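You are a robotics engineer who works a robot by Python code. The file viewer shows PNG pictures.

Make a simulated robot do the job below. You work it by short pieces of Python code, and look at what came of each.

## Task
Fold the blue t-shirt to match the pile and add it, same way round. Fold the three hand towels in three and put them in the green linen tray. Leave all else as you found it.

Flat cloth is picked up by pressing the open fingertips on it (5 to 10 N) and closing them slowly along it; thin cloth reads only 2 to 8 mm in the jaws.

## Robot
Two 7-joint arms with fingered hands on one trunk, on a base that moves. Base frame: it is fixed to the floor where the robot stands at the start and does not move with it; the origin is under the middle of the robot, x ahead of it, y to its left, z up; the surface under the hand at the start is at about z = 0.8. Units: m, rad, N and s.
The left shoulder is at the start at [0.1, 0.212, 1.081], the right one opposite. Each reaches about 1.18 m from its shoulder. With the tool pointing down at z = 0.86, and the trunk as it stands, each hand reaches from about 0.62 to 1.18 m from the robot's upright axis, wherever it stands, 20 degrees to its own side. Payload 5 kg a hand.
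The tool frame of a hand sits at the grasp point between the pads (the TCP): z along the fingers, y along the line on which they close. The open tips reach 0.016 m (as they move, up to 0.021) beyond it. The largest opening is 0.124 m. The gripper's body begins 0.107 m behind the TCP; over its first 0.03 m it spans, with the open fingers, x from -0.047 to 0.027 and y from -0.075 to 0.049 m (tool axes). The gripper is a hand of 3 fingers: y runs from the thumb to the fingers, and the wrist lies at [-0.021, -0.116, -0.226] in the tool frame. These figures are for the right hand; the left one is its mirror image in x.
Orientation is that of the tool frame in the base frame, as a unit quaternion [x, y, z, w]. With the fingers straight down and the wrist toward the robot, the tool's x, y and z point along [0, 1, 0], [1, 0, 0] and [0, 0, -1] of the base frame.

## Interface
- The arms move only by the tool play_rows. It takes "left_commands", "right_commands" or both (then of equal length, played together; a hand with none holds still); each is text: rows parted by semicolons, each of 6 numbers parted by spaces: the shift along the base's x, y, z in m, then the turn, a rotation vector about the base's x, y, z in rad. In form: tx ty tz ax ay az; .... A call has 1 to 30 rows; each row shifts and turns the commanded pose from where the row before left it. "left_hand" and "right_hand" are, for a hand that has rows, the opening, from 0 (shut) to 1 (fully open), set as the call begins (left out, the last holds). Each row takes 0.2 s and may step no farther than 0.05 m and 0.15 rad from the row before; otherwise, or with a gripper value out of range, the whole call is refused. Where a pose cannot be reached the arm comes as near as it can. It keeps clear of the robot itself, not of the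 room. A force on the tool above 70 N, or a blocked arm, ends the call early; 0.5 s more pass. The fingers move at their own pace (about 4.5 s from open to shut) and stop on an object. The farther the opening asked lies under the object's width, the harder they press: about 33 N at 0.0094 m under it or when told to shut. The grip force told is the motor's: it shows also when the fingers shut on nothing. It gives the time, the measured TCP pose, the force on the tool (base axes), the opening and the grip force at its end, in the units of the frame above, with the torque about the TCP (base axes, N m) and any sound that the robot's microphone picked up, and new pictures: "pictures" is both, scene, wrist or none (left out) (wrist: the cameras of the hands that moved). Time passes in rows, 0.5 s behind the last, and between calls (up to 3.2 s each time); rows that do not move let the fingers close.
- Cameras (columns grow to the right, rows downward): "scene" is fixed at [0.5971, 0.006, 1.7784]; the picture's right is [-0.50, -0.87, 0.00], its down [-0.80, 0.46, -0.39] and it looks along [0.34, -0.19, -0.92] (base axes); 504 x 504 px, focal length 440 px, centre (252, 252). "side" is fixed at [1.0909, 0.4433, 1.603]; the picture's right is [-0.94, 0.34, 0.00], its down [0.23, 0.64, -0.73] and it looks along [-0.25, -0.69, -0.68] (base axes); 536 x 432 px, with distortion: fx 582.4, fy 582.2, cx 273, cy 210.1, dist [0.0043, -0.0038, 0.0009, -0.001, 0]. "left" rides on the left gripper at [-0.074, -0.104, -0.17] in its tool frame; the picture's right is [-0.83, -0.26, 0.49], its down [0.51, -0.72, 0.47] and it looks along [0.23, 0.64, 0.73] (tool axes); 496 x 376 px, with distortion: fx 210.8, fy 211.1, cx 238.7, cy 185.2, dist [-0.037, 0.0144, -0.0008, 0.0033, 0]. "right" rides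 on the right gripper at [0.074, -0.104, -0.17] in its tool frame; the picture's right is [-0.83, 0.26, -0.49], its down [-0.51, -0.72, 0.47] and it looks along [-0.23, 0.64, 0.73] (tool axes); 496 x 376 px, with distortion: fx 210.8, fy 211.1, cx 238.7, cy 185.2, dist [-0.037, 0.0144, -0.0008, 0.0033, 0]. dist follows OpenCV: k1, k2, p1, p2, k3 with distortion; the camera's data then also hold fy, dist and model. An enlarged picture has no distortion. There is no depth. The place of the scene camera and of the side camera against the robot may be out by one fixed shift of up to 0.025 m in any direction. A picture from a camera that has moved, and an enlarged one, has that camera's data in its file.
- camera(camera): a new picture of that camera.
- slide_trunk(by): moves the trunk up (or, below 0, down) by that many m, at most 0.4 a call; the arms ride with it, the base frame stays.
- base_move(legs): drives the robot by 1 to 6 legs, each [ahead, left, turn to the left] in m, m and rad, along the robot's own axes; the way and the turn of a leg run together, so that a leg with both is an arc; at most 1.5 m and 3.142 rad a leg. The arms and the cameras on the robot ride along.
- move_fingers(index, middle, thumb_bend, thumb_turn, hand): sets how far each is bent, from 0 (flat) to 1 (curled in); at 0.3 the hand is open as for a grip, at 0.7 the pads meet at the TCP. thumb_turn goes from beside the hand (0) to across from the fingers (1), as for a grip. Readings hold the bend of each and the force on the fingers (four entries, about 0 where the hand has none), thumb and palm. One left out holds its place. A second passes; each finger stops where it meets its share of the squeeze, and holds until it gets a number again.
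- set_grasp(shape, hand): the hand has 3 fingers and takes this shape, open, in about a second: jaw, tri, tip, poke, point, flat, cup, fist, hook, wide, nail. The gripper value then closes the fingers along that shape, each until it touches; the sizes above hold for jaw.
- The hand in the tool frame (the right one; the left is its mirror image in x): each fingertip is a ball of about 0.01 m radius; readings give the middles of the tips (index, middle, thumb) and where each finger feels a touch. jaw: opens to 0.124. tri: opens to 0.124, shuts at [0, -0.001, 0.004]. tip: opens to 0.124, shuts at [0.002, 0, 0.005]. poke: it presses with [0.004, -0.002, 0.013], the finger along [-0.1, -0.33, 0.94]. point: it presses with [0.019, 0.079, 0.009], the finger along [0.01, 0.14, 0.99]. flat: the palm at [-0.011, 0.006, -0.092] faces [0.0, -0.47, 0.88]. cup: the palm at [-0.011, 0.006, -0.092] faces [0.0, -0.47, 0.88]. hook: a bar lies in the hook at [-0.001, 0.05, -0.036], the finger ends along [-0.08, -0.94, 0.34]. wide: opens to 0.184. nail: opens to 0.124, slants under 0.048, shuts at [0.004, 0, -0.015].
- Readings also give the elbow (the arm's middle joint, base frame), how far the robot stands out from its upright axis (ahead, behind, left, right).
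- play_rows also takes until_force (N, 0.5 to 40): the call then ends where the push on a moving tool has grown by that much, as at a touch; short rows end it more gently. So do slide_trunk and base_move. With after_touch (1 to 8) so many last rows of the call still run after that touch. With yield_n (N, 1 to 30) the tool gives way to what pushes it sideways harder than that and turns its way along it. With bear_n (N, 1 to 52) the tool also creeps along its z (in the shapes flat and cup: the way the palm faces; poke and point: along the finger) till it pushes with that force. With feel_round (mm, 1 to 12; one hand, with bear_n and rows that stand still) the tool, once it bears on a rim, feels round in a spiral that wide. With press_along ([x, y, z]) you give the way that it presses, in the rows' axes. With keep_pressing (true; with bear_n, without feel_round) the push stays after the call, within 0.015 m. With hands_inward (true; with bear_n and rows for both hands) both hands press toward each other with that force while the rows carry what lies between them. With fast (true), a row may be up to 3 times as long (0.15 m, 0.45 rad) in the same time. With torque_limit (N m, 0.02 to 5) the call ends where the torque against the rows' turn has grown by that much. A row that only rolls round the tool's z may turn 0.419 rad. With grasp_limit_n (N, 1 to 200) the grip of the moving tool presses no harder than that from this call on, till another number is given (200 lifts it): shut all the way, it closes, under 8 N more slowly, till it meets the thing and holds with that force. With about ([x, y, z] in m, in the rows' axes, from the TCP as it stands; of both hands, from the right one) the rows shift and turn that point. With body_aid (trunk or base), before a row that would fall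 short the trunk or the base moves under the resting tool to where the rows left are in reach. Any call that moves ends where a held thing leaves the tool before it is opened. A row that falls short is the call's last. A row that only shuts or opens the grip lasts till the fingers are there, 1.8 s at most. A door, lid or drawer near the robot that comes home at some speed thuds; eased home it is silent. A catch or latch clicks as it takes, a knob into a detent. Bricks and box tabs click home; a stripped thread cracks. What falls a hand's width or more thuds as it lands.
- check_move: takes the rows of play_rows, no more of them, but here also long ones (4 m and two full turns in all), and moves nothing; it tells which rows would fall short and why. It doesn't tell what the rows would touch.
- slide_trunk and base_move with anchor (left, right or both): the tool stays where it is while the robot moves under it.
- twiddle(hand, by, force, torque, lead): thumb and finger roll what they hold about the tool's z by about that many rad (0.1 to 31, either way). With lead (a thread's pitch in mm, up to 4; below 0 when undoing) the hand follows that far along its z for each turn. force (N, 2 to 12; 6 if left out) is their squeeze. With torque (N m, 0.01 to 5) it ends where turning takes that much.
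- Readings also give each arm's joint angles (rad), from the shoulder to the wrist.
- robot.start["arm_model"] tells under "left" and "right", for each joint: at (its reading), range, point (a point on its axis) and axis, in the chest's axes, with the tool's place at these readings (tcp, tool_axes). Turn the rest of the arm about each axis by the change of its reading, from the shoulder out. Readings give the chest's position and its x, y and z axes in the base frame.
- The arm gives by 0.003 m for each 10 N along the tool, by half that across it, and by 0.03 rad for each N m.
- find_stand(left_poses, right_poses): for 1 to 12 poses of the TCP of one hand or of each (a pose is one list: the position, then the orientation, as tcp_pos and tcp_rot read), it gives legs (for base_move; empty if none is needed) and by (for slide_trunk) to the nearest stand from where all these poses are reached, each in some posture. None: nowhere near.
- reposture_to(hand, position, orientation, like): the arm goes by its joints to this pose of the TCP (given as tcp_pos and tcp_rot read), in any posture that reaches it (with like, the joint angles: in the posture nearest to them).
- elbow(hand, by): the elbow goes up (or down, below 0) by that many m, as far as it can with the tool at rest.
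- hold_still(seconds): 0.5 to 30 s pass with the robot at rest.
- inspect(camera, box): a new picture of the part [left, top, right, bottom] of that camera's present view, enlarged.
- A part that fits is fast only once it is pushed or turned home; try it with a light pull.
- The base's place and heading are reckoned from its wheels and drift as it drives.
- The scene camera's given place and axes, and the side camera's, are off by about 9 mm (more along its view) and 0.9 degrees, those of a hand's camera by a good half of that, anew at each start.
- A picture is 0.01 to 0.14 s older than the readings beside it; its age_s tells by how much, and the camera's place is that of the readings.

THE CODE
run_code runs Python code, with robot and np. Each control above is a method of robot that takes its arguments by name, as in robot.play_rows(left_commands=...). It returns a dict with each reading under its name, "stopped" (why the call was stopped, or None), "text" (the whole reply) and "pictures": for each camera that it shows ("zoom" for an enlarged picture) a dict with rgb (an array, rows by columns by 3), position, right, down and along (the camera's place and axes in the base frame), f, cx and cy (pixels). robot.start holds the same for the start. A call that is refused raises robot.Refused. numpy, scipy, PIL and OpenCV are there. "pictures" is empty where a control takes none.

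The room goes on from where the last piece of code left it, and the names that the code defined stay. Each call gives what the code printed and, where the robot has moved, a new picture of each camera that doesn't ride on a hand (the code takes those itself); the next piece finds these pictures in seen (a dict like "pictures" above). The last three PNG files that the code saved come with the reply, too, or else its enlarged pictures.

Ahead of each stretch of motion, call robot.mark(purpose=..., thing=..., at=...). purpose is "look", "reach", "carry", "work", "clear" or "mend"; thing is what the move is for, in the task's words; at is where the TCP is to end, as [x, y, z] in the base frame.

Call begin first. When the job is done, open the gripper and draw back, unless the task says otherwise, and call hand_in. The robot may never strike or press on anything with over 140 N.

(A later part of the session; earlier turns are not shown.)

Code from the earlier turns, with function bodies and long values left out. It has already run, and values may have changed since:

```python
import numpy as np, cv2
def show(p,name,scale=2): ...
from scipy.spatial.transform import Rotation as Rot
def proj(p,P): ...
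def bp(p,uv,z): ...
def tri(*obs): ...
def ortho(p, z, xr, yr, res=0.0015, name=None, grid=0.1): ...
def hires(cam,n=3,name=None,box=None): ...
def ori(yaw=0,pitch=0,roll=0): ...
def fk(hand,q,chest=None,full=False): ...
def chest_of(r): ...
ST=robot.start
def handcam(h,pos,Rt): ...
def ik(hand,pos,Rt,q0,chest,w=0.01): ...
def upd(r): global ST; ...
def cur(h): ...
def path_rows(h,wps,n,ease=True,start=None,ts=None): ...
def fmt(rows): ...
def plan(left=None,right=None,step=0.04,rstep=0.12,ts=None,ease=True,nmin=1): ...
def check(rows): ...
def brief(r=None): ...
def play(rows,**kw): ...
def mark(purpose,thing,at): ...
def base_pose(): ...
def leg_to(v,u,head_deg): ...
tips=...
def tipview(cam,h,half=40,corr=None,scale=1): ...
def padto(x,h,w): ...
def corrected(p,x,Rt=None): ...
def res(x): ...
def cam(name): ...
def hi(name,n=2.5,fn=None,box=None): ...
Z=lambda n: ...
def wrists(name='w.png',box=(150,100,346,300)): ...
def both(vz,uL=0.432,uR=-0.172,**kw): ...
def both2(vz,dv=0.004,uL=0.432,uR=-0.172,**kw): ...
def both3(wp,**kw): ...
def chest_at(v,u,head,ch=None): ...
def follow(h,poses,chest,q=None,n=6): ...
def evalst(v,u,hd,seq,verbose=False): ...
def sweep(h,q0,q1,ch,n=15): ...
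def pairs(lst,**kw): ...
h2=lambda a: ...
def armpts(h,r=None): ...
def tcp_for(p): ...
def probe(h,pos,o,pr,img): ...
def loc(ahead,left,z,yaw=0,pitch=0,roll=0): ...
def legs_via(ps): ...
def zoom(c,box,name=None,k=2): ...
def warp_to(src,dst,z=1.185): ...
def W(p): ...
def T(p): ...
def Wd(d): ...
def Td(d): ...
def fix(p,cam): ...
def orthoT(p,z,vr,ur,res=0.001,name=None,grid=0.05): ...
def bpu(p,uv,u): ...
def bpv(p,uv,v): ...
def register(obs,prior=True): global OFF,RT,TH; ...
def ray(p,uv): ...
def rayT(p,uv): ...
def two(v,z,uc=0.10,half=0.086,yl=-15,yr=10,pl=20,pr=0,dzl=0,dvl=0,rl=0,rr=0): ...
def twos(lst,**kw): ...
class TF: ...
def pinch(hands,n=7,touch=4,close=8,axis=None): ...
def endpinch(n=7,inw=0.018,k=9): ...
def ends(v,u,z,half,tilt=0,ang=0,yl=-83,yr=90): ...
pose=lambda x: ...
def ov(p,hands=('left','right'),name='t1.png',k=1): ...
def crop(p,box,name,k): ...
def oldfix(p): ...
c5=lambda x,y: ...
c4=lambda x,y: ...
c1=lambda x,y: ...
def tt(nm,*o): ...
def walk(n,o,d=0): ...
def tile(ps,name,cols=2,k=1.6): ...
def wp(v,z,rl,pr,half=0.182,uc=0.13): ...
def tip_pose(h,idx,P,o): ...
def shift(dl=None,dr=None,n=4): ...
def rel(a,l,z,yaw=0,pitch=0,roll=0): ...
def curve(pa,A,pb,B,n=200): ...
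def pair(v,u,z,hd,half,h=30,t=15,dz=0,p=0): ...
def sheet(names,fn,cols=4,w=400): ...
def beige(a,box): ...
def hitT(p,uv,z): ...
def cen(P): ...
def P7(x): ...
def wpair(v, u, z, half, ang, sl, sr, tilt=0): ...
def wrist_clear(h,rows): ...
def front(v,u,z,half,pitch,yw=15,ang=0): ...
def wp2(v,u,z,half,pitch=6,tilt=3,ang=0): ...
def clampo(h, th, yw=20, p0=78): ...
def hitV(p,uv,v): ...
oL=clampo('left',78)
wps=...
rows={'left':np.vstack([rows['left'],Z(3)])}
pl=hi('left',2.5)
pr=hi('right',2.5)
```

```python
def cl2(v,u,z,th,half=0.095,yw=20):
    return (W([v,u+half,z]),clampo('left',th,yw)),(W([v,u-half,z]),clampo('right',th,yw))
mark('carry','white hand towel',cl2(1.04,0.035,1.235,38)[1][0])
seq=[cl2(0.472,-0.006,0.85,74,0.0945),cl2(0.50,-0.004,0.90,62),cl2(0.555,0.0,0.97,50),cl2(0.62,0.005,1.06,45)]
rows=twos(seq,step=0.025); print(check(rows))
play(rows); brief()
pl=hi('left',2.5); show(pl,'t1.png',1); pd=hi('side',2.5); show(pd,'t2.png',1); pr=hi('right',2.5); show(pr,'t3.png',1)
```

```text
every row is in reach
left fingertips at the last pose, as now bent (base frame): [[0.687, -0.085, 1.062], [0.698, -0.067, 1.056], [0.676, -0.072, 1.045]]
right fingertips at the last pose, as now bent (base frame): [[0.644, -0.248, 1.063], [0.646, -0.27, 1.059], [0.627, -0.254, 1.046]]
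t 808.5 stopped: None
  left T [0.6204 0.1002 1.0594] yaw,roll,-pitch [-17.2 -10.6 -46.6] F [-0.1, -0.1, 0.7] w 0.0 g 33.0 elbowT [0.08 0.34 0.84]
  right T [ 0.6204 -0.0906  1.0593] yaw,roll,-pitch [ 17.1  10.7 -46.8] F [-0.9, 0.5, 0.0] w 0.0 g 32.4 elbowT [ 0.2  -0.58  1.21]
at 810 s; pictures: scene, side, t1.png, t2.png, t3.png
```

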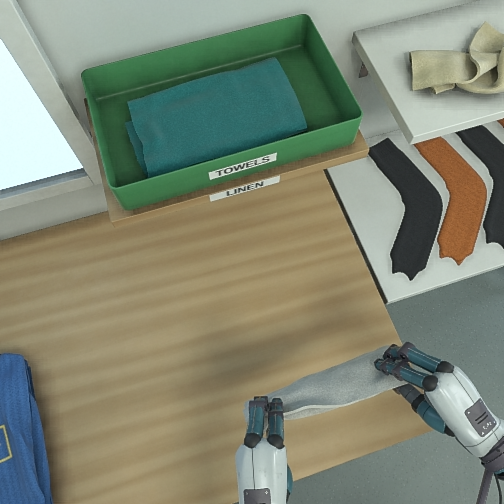

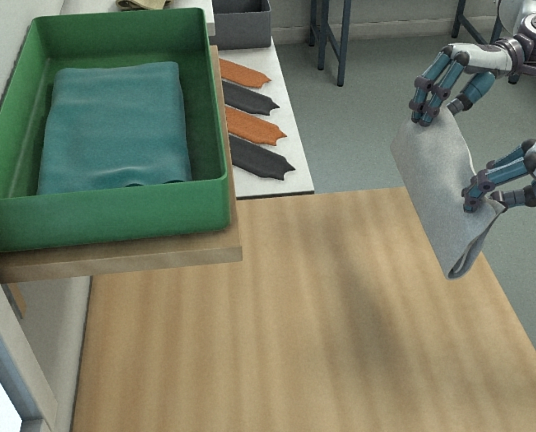

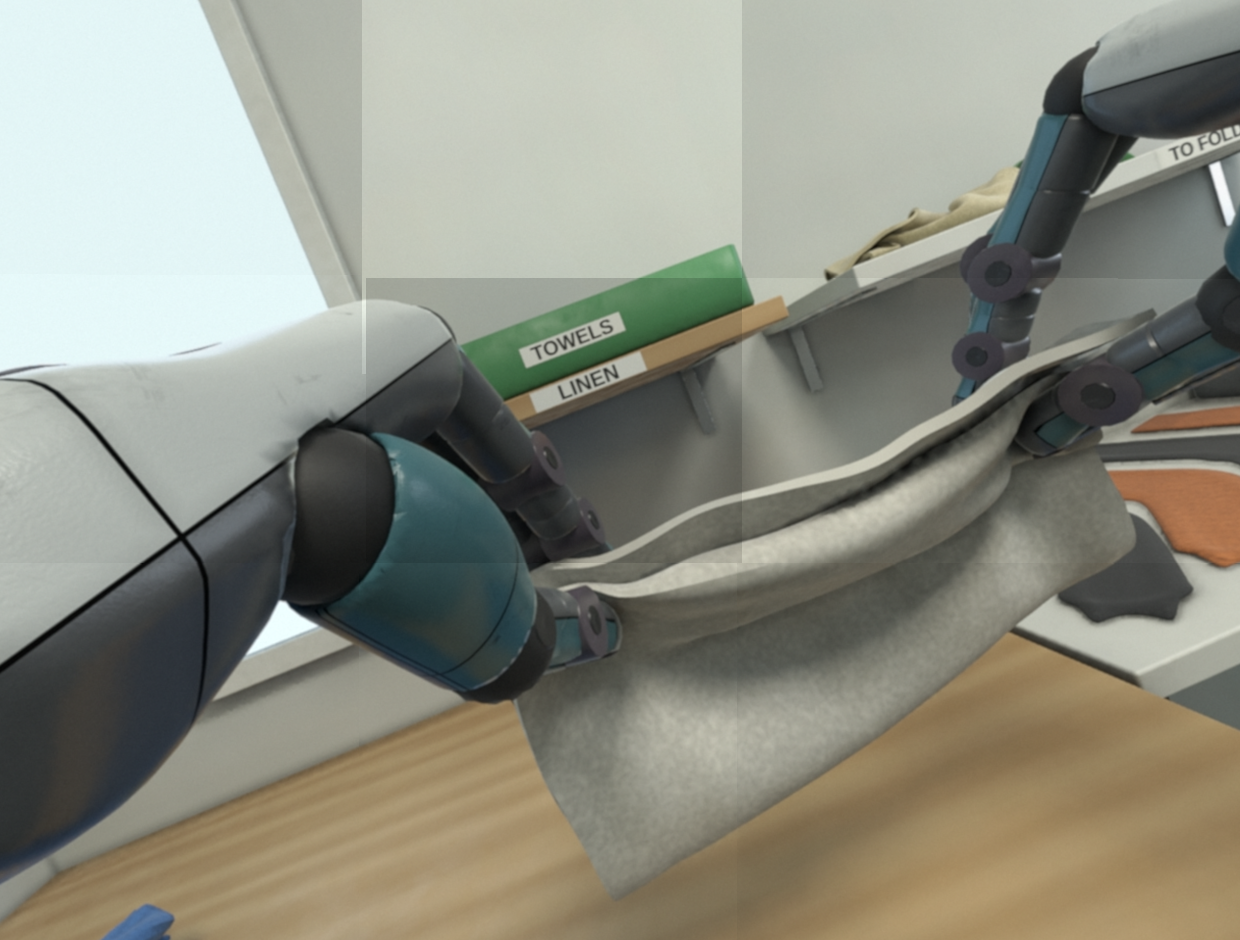

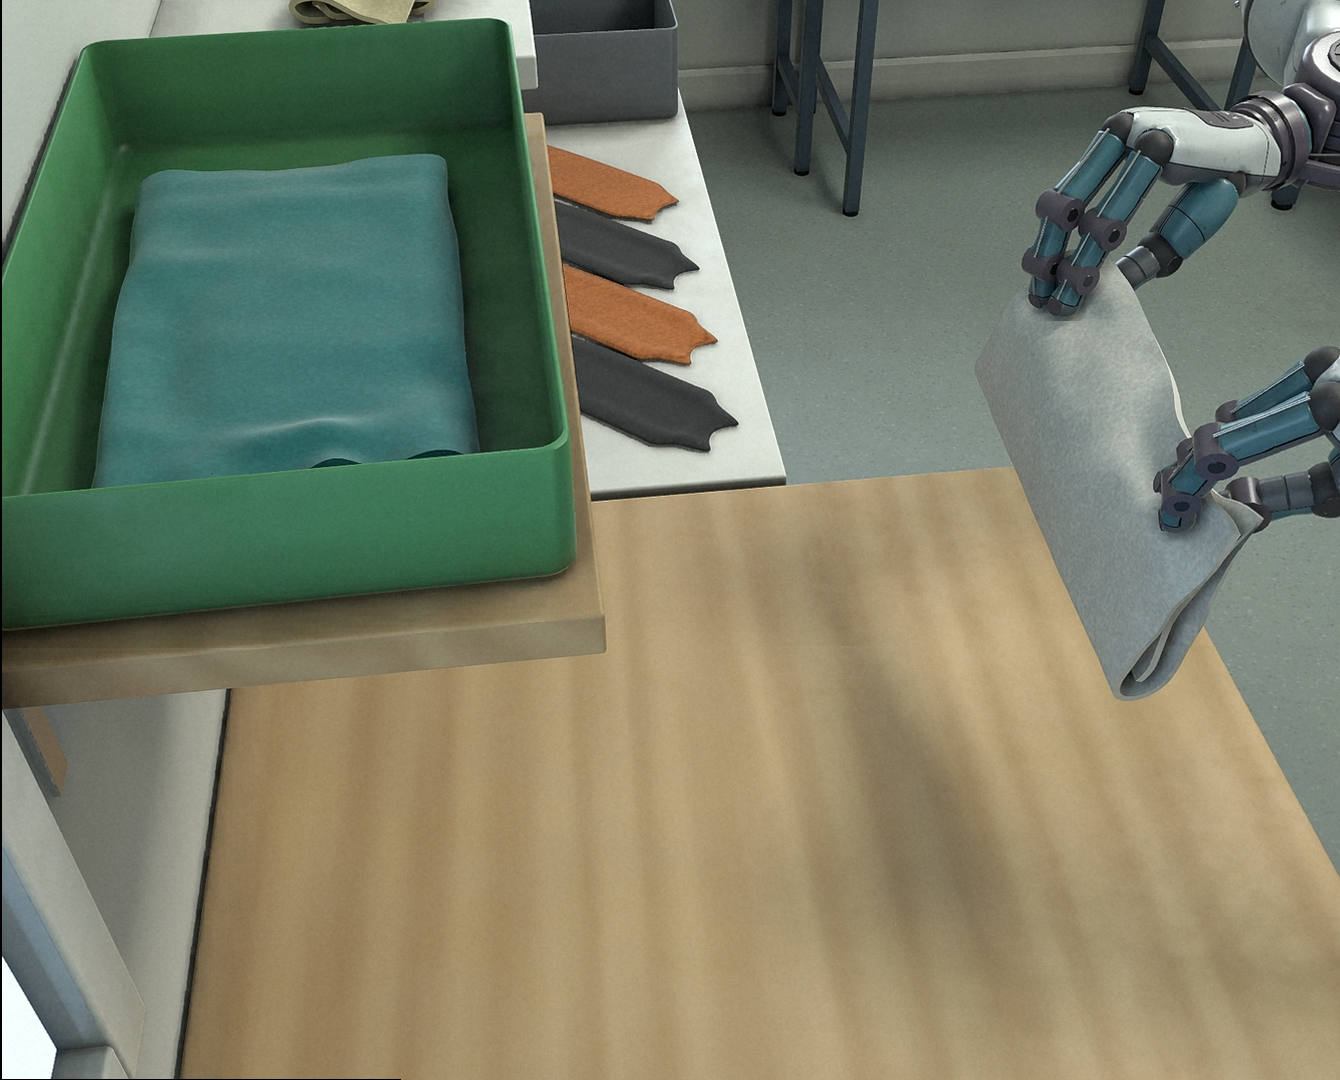

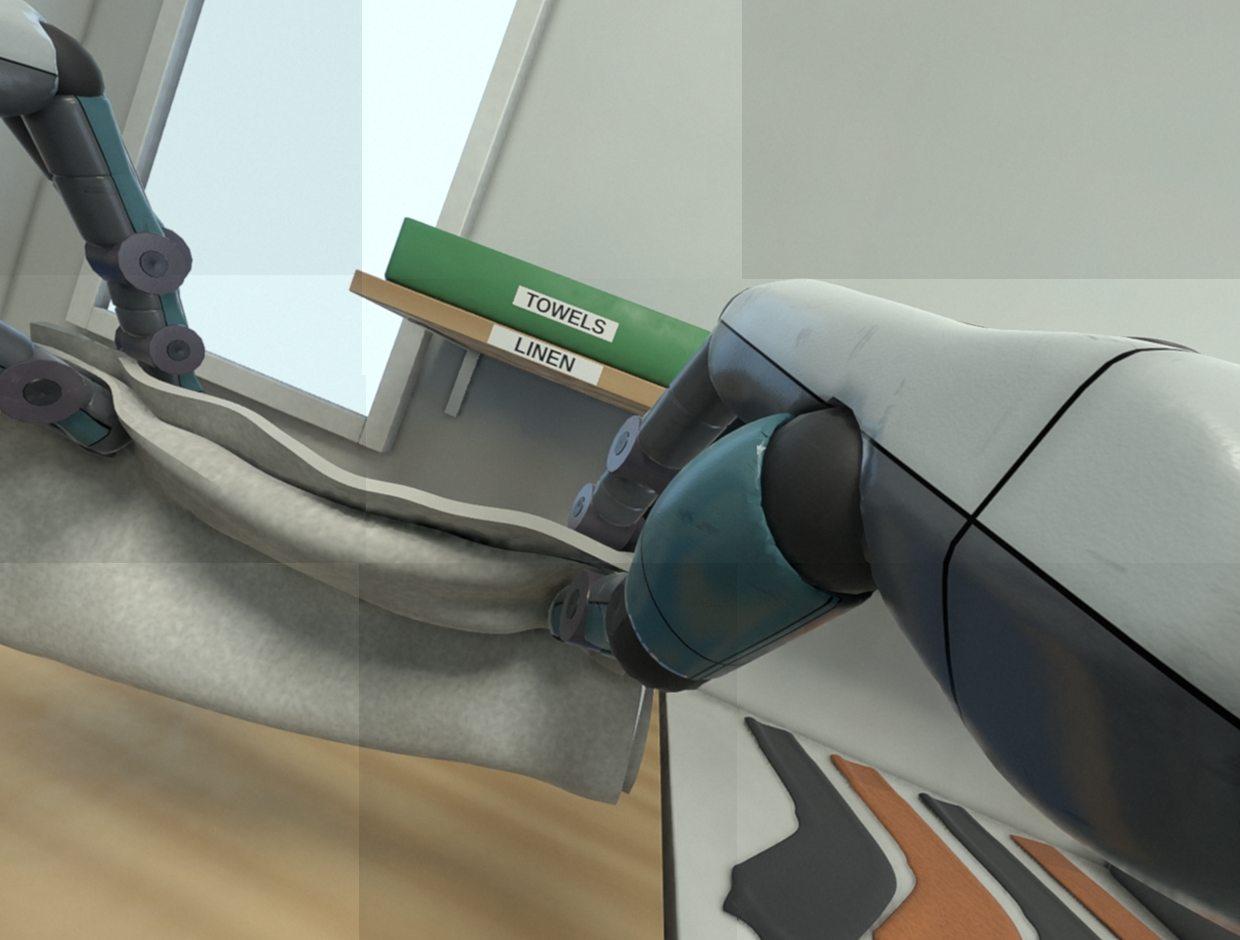

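```python
tt('BL',(pl,(617,898)),(pd,(1130,697)))
tt('BR',(pl,(1132,548)),(pr,(616,802)))
seq=[cl2(0.70,0.02,1.25,42),cl2(0.78,0.035,1.39,40)]
rows=twos(seq,step=0.035); print(check(rows))
play(rows); brief(); print(armpts('left'),armpts('right'))
```

```text
BL [0.6313 0.1324 0.9254] [0.0013, 0.0013]
BR [ 0.6205 -0.1279  0.9778] [0.0016, 0.0016]
right hand would fall short: row 5, 6, 8, 10 (row 5: joint 3, 5 at its end (1 is at the shoulder); short by 0.036 m and 0.035 rad; another posture of the arm reaches the last pose; with body_aid the robot looks for a place from which the rows are in reach)
left fingertips at the last pose, as now bent (base frame): [[0.849, -0.098, 1.392], [0.86, -0.079, 1.386], [0.837, -0.084, 1.376]]
right fingertips at the last pose, as now bent (base frame): [[0.805, -0.26, 1.393], [0.806, -0.282, 1.389], [0.788, -0.266, 1.378]]
t 812.2 stopped: None
  left T [0.6689 0.1087 1.1831] yaw,roll,-pitch [-16.7 -11.4 -44.8] F [-0.4, 0.2, 0.5] w 0.0 g 33.3 elbowT [0.21 0.33 0.9 ]
  right T [ 0.6554 -0.0847  1.1504] yaw,roll,-pitch [ 17.7  11.3 -46. ] F [-0.7, 0.6, 0.6] w 0.0 g 32.5 elbowT [ 0.25 -0.49  1.49]
{'elbow': array([0.207, 0.334, 0.904]), 'bulge': array([0.357, 0.259, 1.122]), 'wrist': array([0.448, 0.213, 1.255])} {'elbow': array([ 0.245, -0.487,  1.489]), 'bulge': array([ 0.363, -0.304,  1.321]), 'wrist': array([ 0.435, -0.192,  1.218])}
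at 812 s; pictures: scene, side
```

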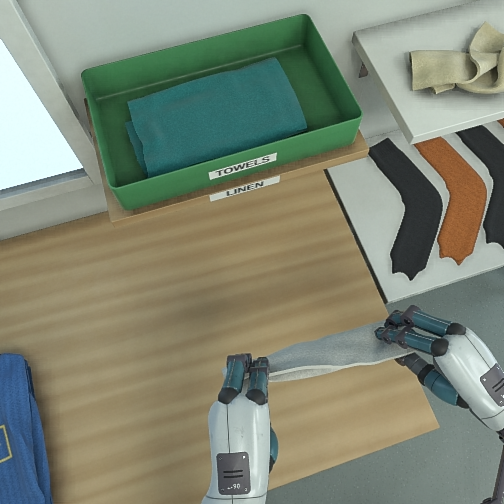

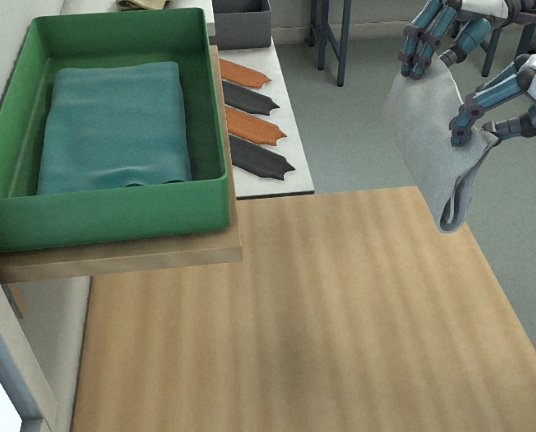

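```python
ch=chest_of(ST)
def jac(h,q,ch):
    p0,R0=fk(h,q,ch); J=np.zeros((6,7))
    for i in range(7):
        d=q.copy(); d[i]+=1e-5; p,R_=fk(h,d,ch)
        J[:3,i]=(p-p0)/1e-5; J[3:,i]=Rot.from_matrix(R_@R0.T).as_rotvec()/1e-5
    return J
def solve(h,q,P,Rm,ch,it=20):
    q=q.copy()
    for _ in range(it):
        p,R_=fk(h,q,ch); e=np.r_[P-p,Rot.from_matrix(Rm@R_.T).as_rotvec()]
        if np.abs(e).max()<1e-6: break
        q+=np.linalg.pinv(jac(h,q,ch),1e-4)@e
    return q
def selfmotion(h,q,ch,sgn,n=60,st=0.08):
    P,Rm=fk(h,q,ch); out=[]; prev=None
    for k in range(n):
        nv=np.linalg.svd(jac(h,q,ch))[2][-1]
        if prev is None: nv=nv*np.sign(nv[2])*sgn
        elif nv@prev<0: nv=-nv
        prev=nv; q=solve(h,q+st*nv,P,Rm,ch); out.append(q.copy())
    return out
q=np.array(ST['right_joint angles'])
for sgn in(1,-1):
    for x in selfmotion('right',q,ch,sgn,60)[::5]:
        print(sgn,x.round(2),T(fk('right',x,ch,True)[2][3]).round(2))
```

```text
1 [ 2.6   0.73 -2.51  2.12  2.88  0.87 -0.62] [ 0.24 -0.5   1.48]
1 [ 2.43  0.85 -2.29  2.12  2.95  0.83 -0.86] [ 0.24 -0.54  1.41]
1 [ 2.23  0.94 -2.04  2.12  3.02  0.81 -1.08] [ 0.23 -0.56  1.35]
1 [ 2.02  0.98 -1.77  2.12  3.09  0.8  -1.27] [ 0.22 -0.57  1.29]
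1 [ 1.8   0.99 -1.51  2.12  3.16  0.79 -1.46] [ 0.21 -0.57  1.23]
1 [ 1.57  0.96 -1.24  2.12  3.22  0.8  -1.65] [ 0.21 -0.57  1.18]
1 [ 1.37  0.9  -0.99  2.12  3.29  0.82 -1.85] [ 0.2  -0.55  1.12]
1 [ 1.18  0.8  -0.75  2.12  3.36  0.85 -2.08] [ 0.19 -0.52  1.05]
1 [ 1.04  0.65 -0.53  2.12  3.43  0.9  -2.33] [ 0.18 -0.47  0.99]
1 [ 0.93  0.46 -0.34  2.12  3.48  0.97 -2.59] [ 0.17 -0.4   0.93]
1 [ 0.87  0.24 -0.17  2.12  3.51  1.05 -2.86] [ 0.17 -0.3   0.88]
1 [ 0.85  0.01 -0.02  2.12  3.51  1.15 -3.12] [ 0.17 -0.2   0.87]
-1 [ 2.65  0.66 -2.6   2.12  2.86  0.9  -0.52] [ 0.25 -0.48  1.5 ]
-1 [ 2.76  0.48 -2.79  2.12  2.81  0.96 -0.26] [ 0.25 -0.4   1.56]
-1 [ 2.82  0.26 -2.96  2.12  2.78  1.05  0.01] [ 0.26 -0.31  1.61]
-1 [ 2.85  0.02 -3.11  2.12  2.78  1.14  0.28] [ 0.26 -0.21  1.63]
-1 [ 2.83 -0.22 -3.27  2.12  2.8   1.23  0.54] [ 0.26 -0.1   1.61]
-1 [ 2.78 -0.45 -3.44  2.12  2.85  1.31  0.79] [0.26 0.   1.57]
-1 [ 2.68 -0.66 -3.64  2.12  2.91  1.37  1.03] [0.25 0.08 1.51]
-1 [ 2.52 -0.82 -3.88  2.12  2.97  1.42  1.25] [0.24 0.14 1.44]
-1 [ 2.32 -0.93 -4.14  2.12  3.04  1.44  1.43] [0.23 0.17 1.37]
-1 [ 2.09 -0.99 -4.42  2.12  3.09  1.45  1.58] [0.22 0.19 1.31]
-1 [ 1.85 -1.01 -4.71  2.12  3.14  1.46  1.72] [0.21 0.19 1.25]
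-1 [ 1.62 -0.99 -4.99  2.12  3.19  1.45  1.86] [0.21 0.19 1.19]
at 812 s; pictures: none, as the robot has not moved
```

```python
def ok(rows):
    t=check(rows); return t.split('\nleft fingertips')[0].split('\nright fingertips')[0]
for th in(45,35,25):
  for yw in(20,35):
    for nm,seq in(('fwd',[cl2(0.72,0.01,1.17,th,0.095,yw),cl2(0.80,0.02,1.25,th,0.095,yw),cl2(0.86,0.035,1.40,th,0.095,yw),cl2(0.95,0.035,1.40,th,0.095,yw)]),):
        print(th,yw,nm,ok(twos(seq,step=0.035)))
```

```text
45 20 fwd right hand would fall short: row 8 (row 8: joint 3, 5 at its end (1 is at the shoulder); short by 0.01 m and 0.035 rad; another posture of the arm reaches the last pose; with body_aid the robot looks for a place from which the rows are in reach)
45 35 fwd every row is in reach
35 20 fwd right hand would fall short: row 2, 3, 7 (row 2: joint 3, 5 at its end (1 is at the shoulder); short by 0.009 m and 0.035 rad; another posture of the arm reaches the last pose; with body_aid the robot looks for a place from which the rows are in reach)
35 35 fwd every row is in reach
25 20 fwd right hand would fall short: row 2, 3, 4, 5, 11 (row 2: joint 3, 5 at its end (1 is at the shoulder); short by 0.008 m and 0.052 rad; another posture of the arm reaches the last pose; with body_aid the robot looks for a place from which the rows are in reach)
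25 35 fwd every row is in reach
at 813 s; pictures: scene, side
```

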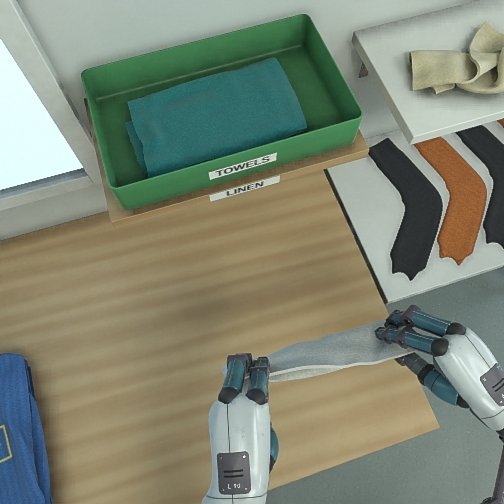

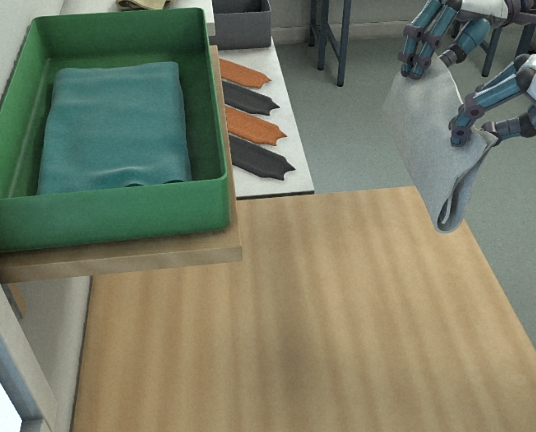

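```python
for du in(-0.10,-0.15,-0.2):
    seq=[cl2(0.68,-0.02+du*0.3,1.17,44),cl2(0.73,0.02+du*0.8,1.26,42),cl2(0.80,0.035+du,1.39,40)]
    # the later rows, as they lie from the base once it has stepped 0.2 ahead and -du to the left
    later=[cl2(v-0.2,0.035+du,z,th) for v,z,th in[(1.11,1.36,38),(1.12,1.31,38),(1.07,1.26,38),(1.04,1.235,38),(0.98,1.31,38)]]
    print(du,ok(twos(seq,step=0.035)),'|',ok(twos(seq+later,step=0.04)))
```

```text
-0.1 right hand would fall short: row 7, 10 (row 7: joint 3, 5 at its end (1 is at the shoulder); short by 0.032 m and 0.035 rad; another posture of the arm reaches the last pose; with body_aid the robot looks for a place from which the rows are in reach) | right hand would fall short: row 6, 8, 10 (row 6: joint 3, 5 at its end (1 is at the shoulder); short by 0.024 m and 0.035 rad; another posture of the arm reaches the last pose; with body_aid the robot looks for a place from which the rows are in reach)
-0.15 right hand would fall short: row 8, 12 (row 8: joint 3, 5 at its end (1 is at the shoulder); short by 0.011 m and 0.035 rad; another posture of the arm reaches the last pose; with body_aid the robot looks for a place from which the rows are in reach) | right hand would fall short: row 7, 9 (row 7: joint 3, 5 at its end (1 is at the shoulder); short by 0.012 m and 0.035 rad; another posture of the arm reaches the last pose; with body_aid the robot looks for a place from which the rows are in reach)
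-0.2 right hand would fall short: row 10 (row 10: joint 3, 5 at its end (1 is at the shoulder); short by 0.019 m and 0.035 rad; another posture of the arm reaches the last pose; with body_aid the robot looks for a place from which the rows are in reach) | right hand would fall short: row 9 (row 9: joint 3, 5 at its end (1 is at the shoulder); short by 0.023 m and 0.017 rad; another posture of the arm reaches the last pose; with body_aid the robot looks for a place from which the rows are in reach)
at 813 s; pictures: scene, side
```

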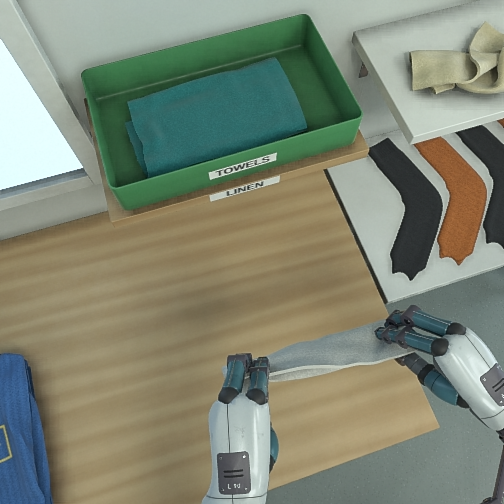

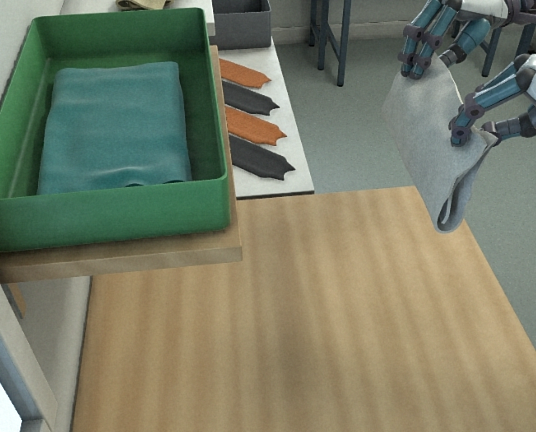

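```python
def cl3(v,u,z,th,psi=0,ywr=20,half=0.095):
    return (W([v,u+half,z]),clampo('left',th,20)),(W([v,u-half,z]),Rot.from_euler('z',psi,degrees=True)*clampo('right',th,ywr))
for fw in(0.15,0.25):
 for du in(0,-0.12):
  for psi,ywr in((10,20),(18,20),(0,28),(8,26),(0,33)):
    seq=[cl3(0.69,0.0+du*0.3,1.17,44,psi*0.7,20+(ywr-20)*0.7),cl3(0.76,0.02+du*0.8,1.26,42,psi,ywr),cl3(0.84,0.035+du,1.385,40,psi,ywr)]
    later=[cl3(v-fw,0.035+du,z,th,psi,ywr) for v,z,th in[(1.11,1.36,38),(1.12,1.31,38),(1.07,1.26,38),(1.04,1.235,38),(0.98,1.31,38)]]
    print(fw,du,psi,ywr,ok(twos(seq+later,step=0.04))[:110])
```

```text
0.15 0 10 20 every row is in reach
0.15 0 18 20 every row is in reach
0.15 0 0 28 every row is in reach
0.15 0 8 26 every row is in reach
0.15 0 0 33 every row is in reach
0.15 -0.12 10 20 every row is in reach
0.15 -0.12 18 20 every row is in reach
0.15 -0.12 0 28 every row is in reach
0.15 -0.12 8 26 every row is in reach
0.15 -0.12 0 33 every row is in reach
0.25 0 10 20 every row is in reach
0.25 0 18 20 every row is in reach
0.25 0 0 28 right hand would fall short: row 21 (row 21: joint 3, 5 at its end (1 is at the shoulder); short by 0.009 m an
0.25 0 8 26 every row is in reach
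0.25 0 0 33 every row is in reach
0.25 -0.12 10 20 every row is in reach
0.25 -0.12 18 20 every row is in reach
0.25 -0.12 0 28 every row is in reach
0.25 -0.12 8 26 every row is in reach
0.25 -0.12 0 33 every row is in reach
at 813 s; pictures: scene, side
```

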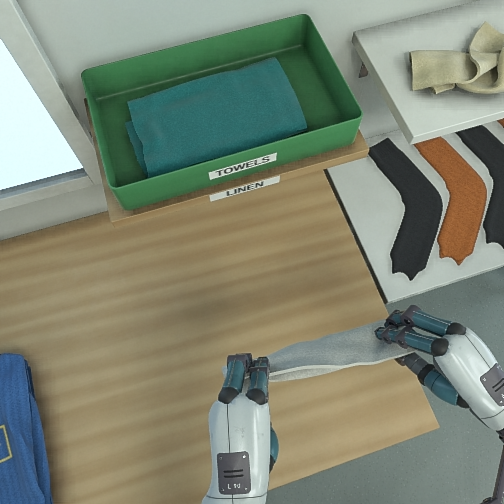

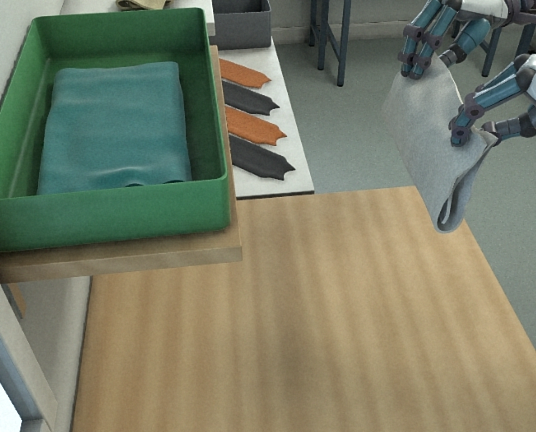

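```python
def go(rows,**kw):
    t=ok(rows)
    if not t.startswith('every row'): print('NOT PLAYED:',t); return None
    return play(rows,**kw)
psi=11
seq=[cl3(0.69,0.01,1.18,44,8),cl3(0.76,0.025,1.27,42,psi),cl3(0.84,0.035,1.395,40,psi)]
r=go(twos(seq,step=0.035)); brief()
if r is not None and abs(T(cur('right')[0])[2]-1.395)<0.005:
    (bv,bu),bh=base_pose()
    upd(robot.base_move(legs=legs_via([(bv+0.15,bu,bh)]))); brief(); print(base_pose())
print(armpts('left'),armpts('right'),ST['right_joint angles'])
pl=hi('left',2.5); show(pl,'t1.png',1); pr=hi('right',2.5); show(pr,'t2.png',1); ps=hi('scene',2.5); ov(ps,('left','right'),'t3.png')
```

```text
t 816.7 stopped: None
  left T [0.8394 0.1303 1.3947] yaw,roll,-pitch [-16.  -12.  -41.9] F [-0.1, 0.3, 0.6] w 0.0 g 32.3 elbowT [0.37 0.33 1.13]
  right T [ 0.8402 -0.06    1.395 ] yaw,roll,-pitch [ 27.3  12.1 -41.8] F [-0.8, 0.3, 0.4] w 0.0 g 33.3 elbowT [ 0.26 -0.4   1.56]
t 818.8 stopped: None
  left T [0.9871 0.1296 1.3948] yaw,roll,-pitch [-16.  -12.1 -41.6] F [0.1, 0.2, 0.6] w 0.0 g 33.5 elbowT [0.52 0.33 1.13]
  right T [ 0.9876 -0.0604  1.3949] yaw,roll,-pitch [ 27.3  12.1 -41.8] F [-1.2, 0.2, 0.8] w 0.0 g 32.9 elbowT [ 0.41 -0.4   1.56]
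(array([0.0168, 0.0192]), np.float64(-0.3754717182830225))
{'elbow': array([0.521, 0.33 , 1.128]), 'bulge': array([0.676, 0.27 , 1.346]), 'wrist': array([0.771, 0.233, 1.481])} {'elbow': array([ 0.407, -0.402,  1.558]), 'bulge': array([ 0.648, -0.28 ,  1.509]), 'wrist': array([ 0.796, -0.205,  1.479])} [2.723, 0.497, -2.414, 1.412, 2.611, 0.045, -0.099]
at 820 s; pictures: scene, side, t1.png, t2.png, t3.png
```

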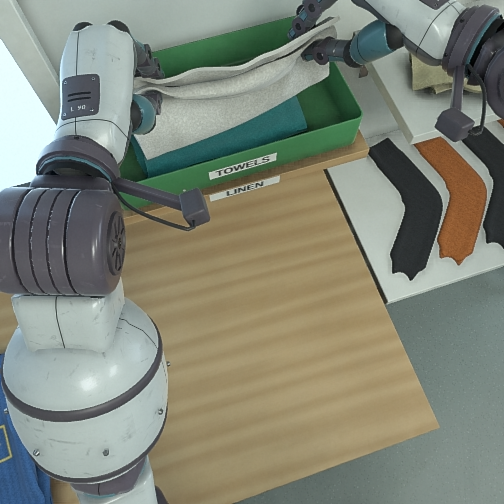

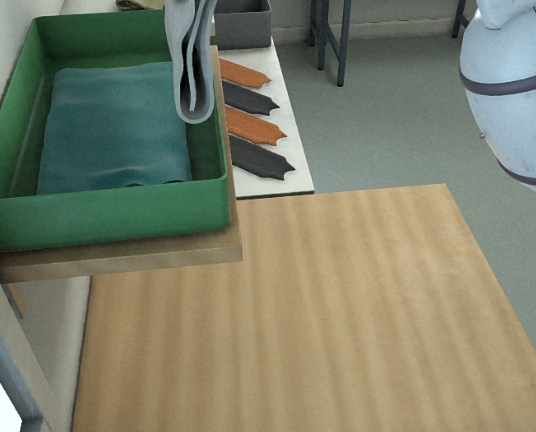

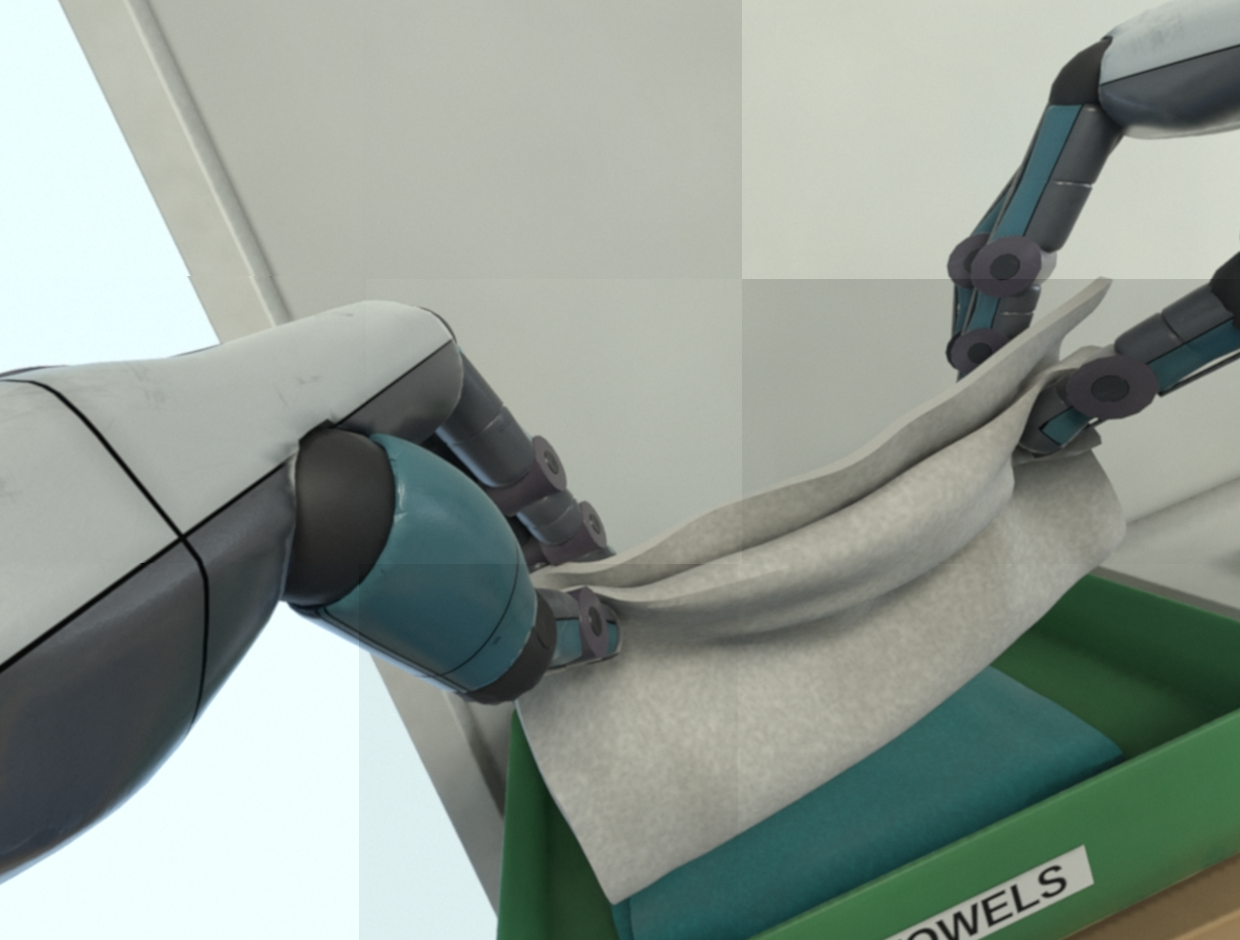

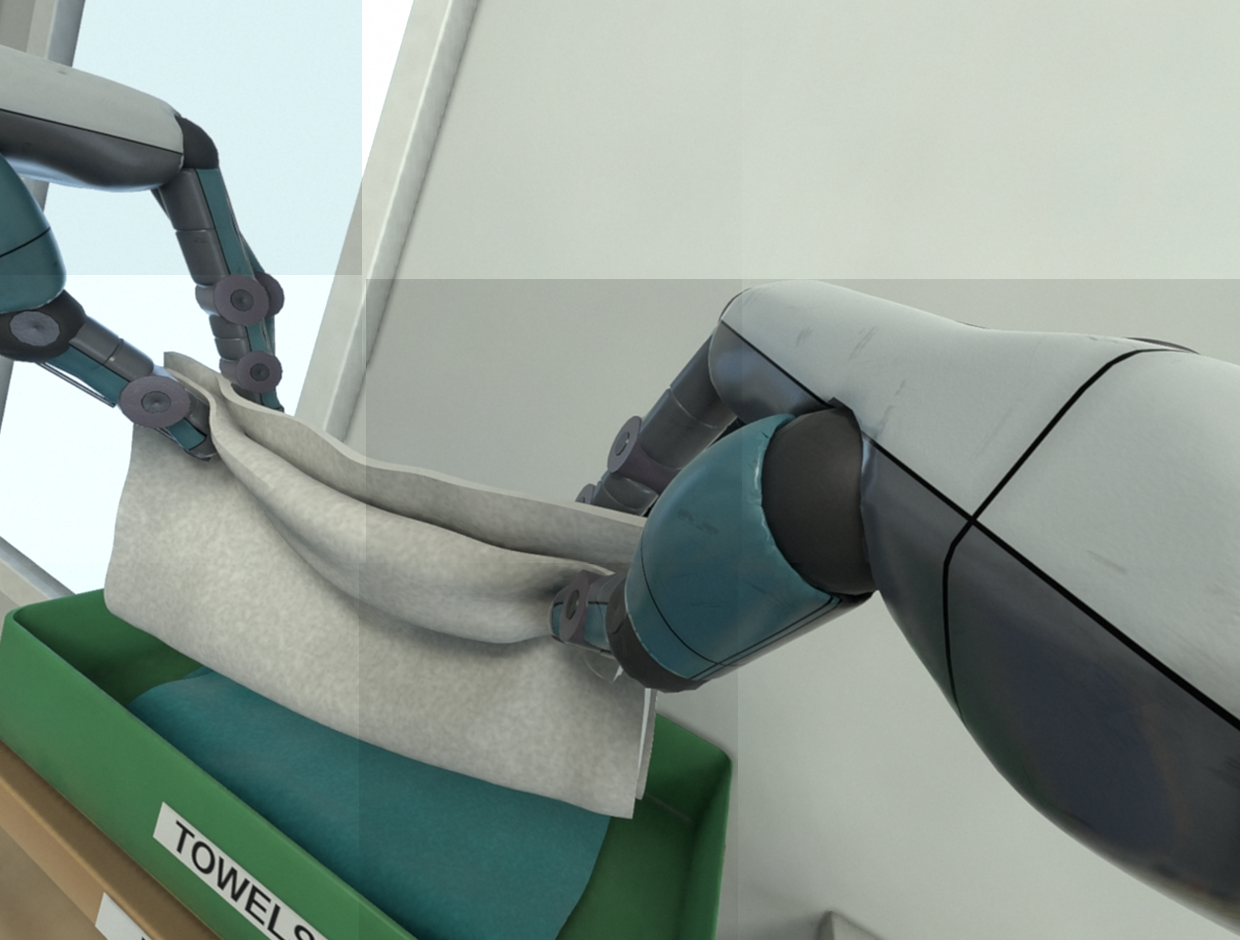

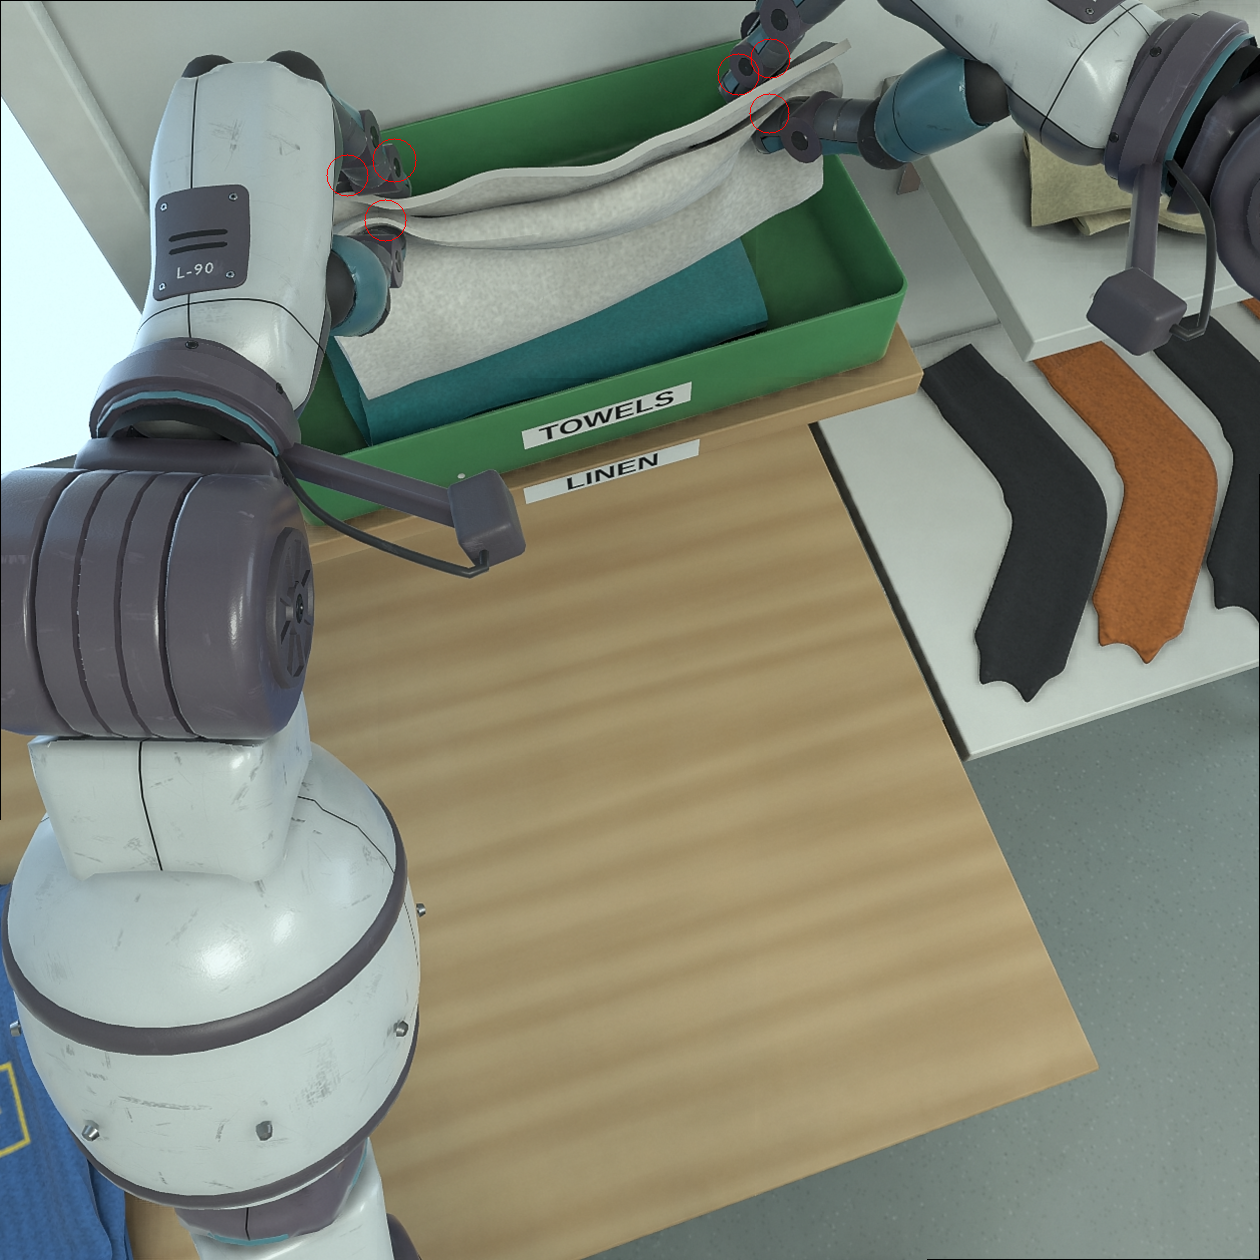

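```python
tt('BL',(pl,(612,905)),(ps,(368,399)))
tt('BR',(pr,(634,818)),(ps,(822,187)))
print('tray BR rim',hitT(pr,(727,755),1.232),hitT(ps,(768,37),1.232))
print('tray BL rim',hitT(pr,(14,607),1.232),hitT(ps,(207,178),1.232))
print('teal NR',hitT(pl,(1122,757),1.185),hitT(ps,(767,322),1.185))
pd=hi('side',2.5)
print('teal far',hitT(pd,(97,487),1.185),hitT(pd,(140,180),1.185),'near',hitT(pd,(478,452),1.185),hitT(pd,(445,158),1.185))
for psi_ in(11,5,0):
    later=[cl3(v,0.04,z,th,psi_) for v,z,th in[(1.10,1.37,40),(1.125,1.33,40),(1.115,1.305,40),(1.07,1.265,40),(1.04,1.235,40),(0.98,1.31,40)]]
    print(psi_,ok(twos(later,step=0.03)))
```

```text
BL [0.9595 0.1633 1.2808] [0.0041, 0.0041]
BR [ 0.995  -0.1077  1.3035] [0.0006, 0.0006]
tray BR rim [ 1.1944 -0.163   1.232 ] [ 1.1933 -0.1602  1.232 ]
tray BL rim [0.9681 0.2348 1.232 ] [1.1928 0.2292 1.232 ]
teal NR [ 1.0065 -0.0989  1.185 ] [ 1.0017 -0.0906  1.185 ]
teal far [1.1538 0.1707 1.185 ] [ 1.1697 -0.0877  1.185 ] near [0.996  0.1685 1.185 ] [ 1.0049 -0.0913  1.185 ]
11 every row is in reach
5 every row is in reach
0 right hand would fall short: row 14, 17 (row 14: joint 3, 5 at its end (1 is at the shoulder); short by 0.01 m and 0.035 rad; another posture of the arm reaches the last pose; with body_aid the robot looks for a place from which the rows are in reach)
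at 820 s; pictures: scene, side, 3523_zoom.png, 3524_zoom.png, 3525_zoom.png
```

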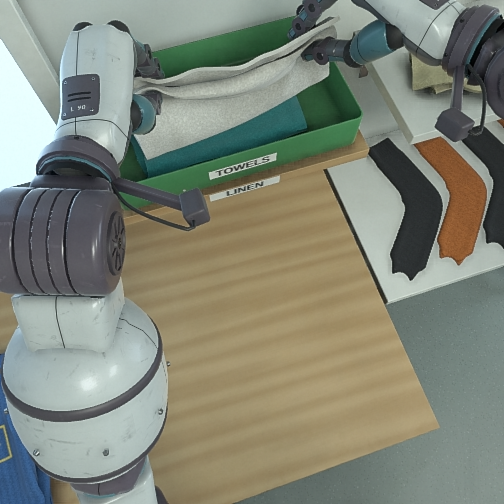

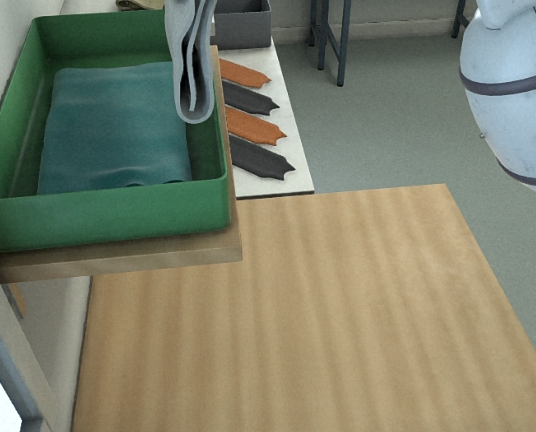

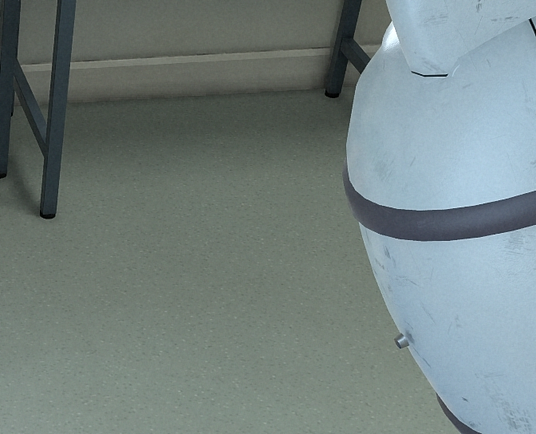

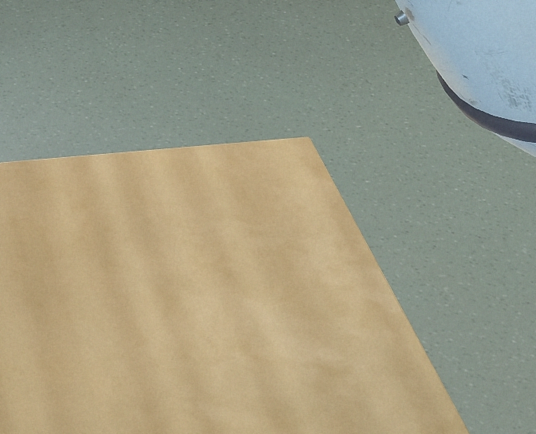

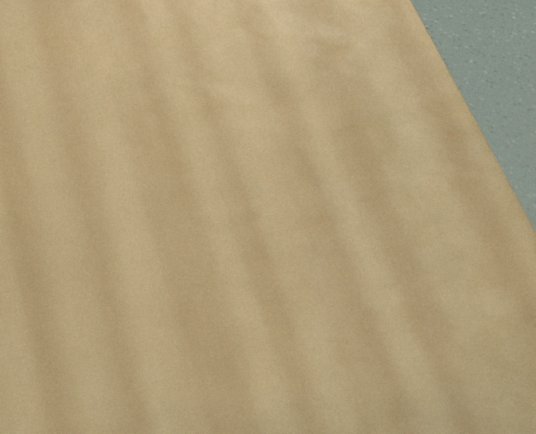

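```python
psi=9
lay=[(1.07,1.385,40),(1.132,1.345,38),(1.143,1.305,38),(1.116,1.289,36),(1.082,1.269,34)]
end=[(1.054,1.246,32),(1.045,1.233,30),(1.02,1.27,30),(0.96,1.32,30)]
print(ok(twos([cl3(v,0.043,z,th,psi) for v,z,th in lay+end],step=0.03)))
r=go(twos([cl3(v,0.043,z,th,psi) for v,z,th in lay],step=0.018)); brief(); print(armpts('left'),armpts('right'),ST['right_joint angles'])
pl=hi('left',2.5); show(pl,'t1.png',1); pr=hi('right',2.5); show(pr,'t2.png',1); z=zoom('side',(5,0,255,230),'t3.png')
```

```text
every row is in reach
t 824.6 stopped: None
  left T [1.0813 0.1371 1.2691] yaw,roll,-pitch [-15.  -13.7 -35.8] F [-0.3, 0.5, 0.9] w 0.0 g 33.0 elbowT [0.52 0.33 1.12]
  right T [ 1.082  -0.0524  1.2684] yaw,roll,-pitch [ 24.   13.7 -36. ] F [-0.8, 0.2, 1.1] w 0.0 g 32.9 elbowT [ 0.49 -0.36  1.45]
{'elbow': array([0.521, 0.327, 1.125]), 'bulge': array([0.741, 0.274, 1.28 ]), 'wrist': array([0.876, 0.242, 1.376])} {'elbow': array([ 0.493, -0.358,  1.45 ]), 'bulge': array([ 0.742, -0.253,  1.404]), 'wrist': array([ 0.895, -0.188,  1.375])} [2.403, 0.403, -2.251, 1.084, 2.464, -0.077, -0.056]
at 825 s; pictures: scene, side, t1.png, t2.png, t3.png
```

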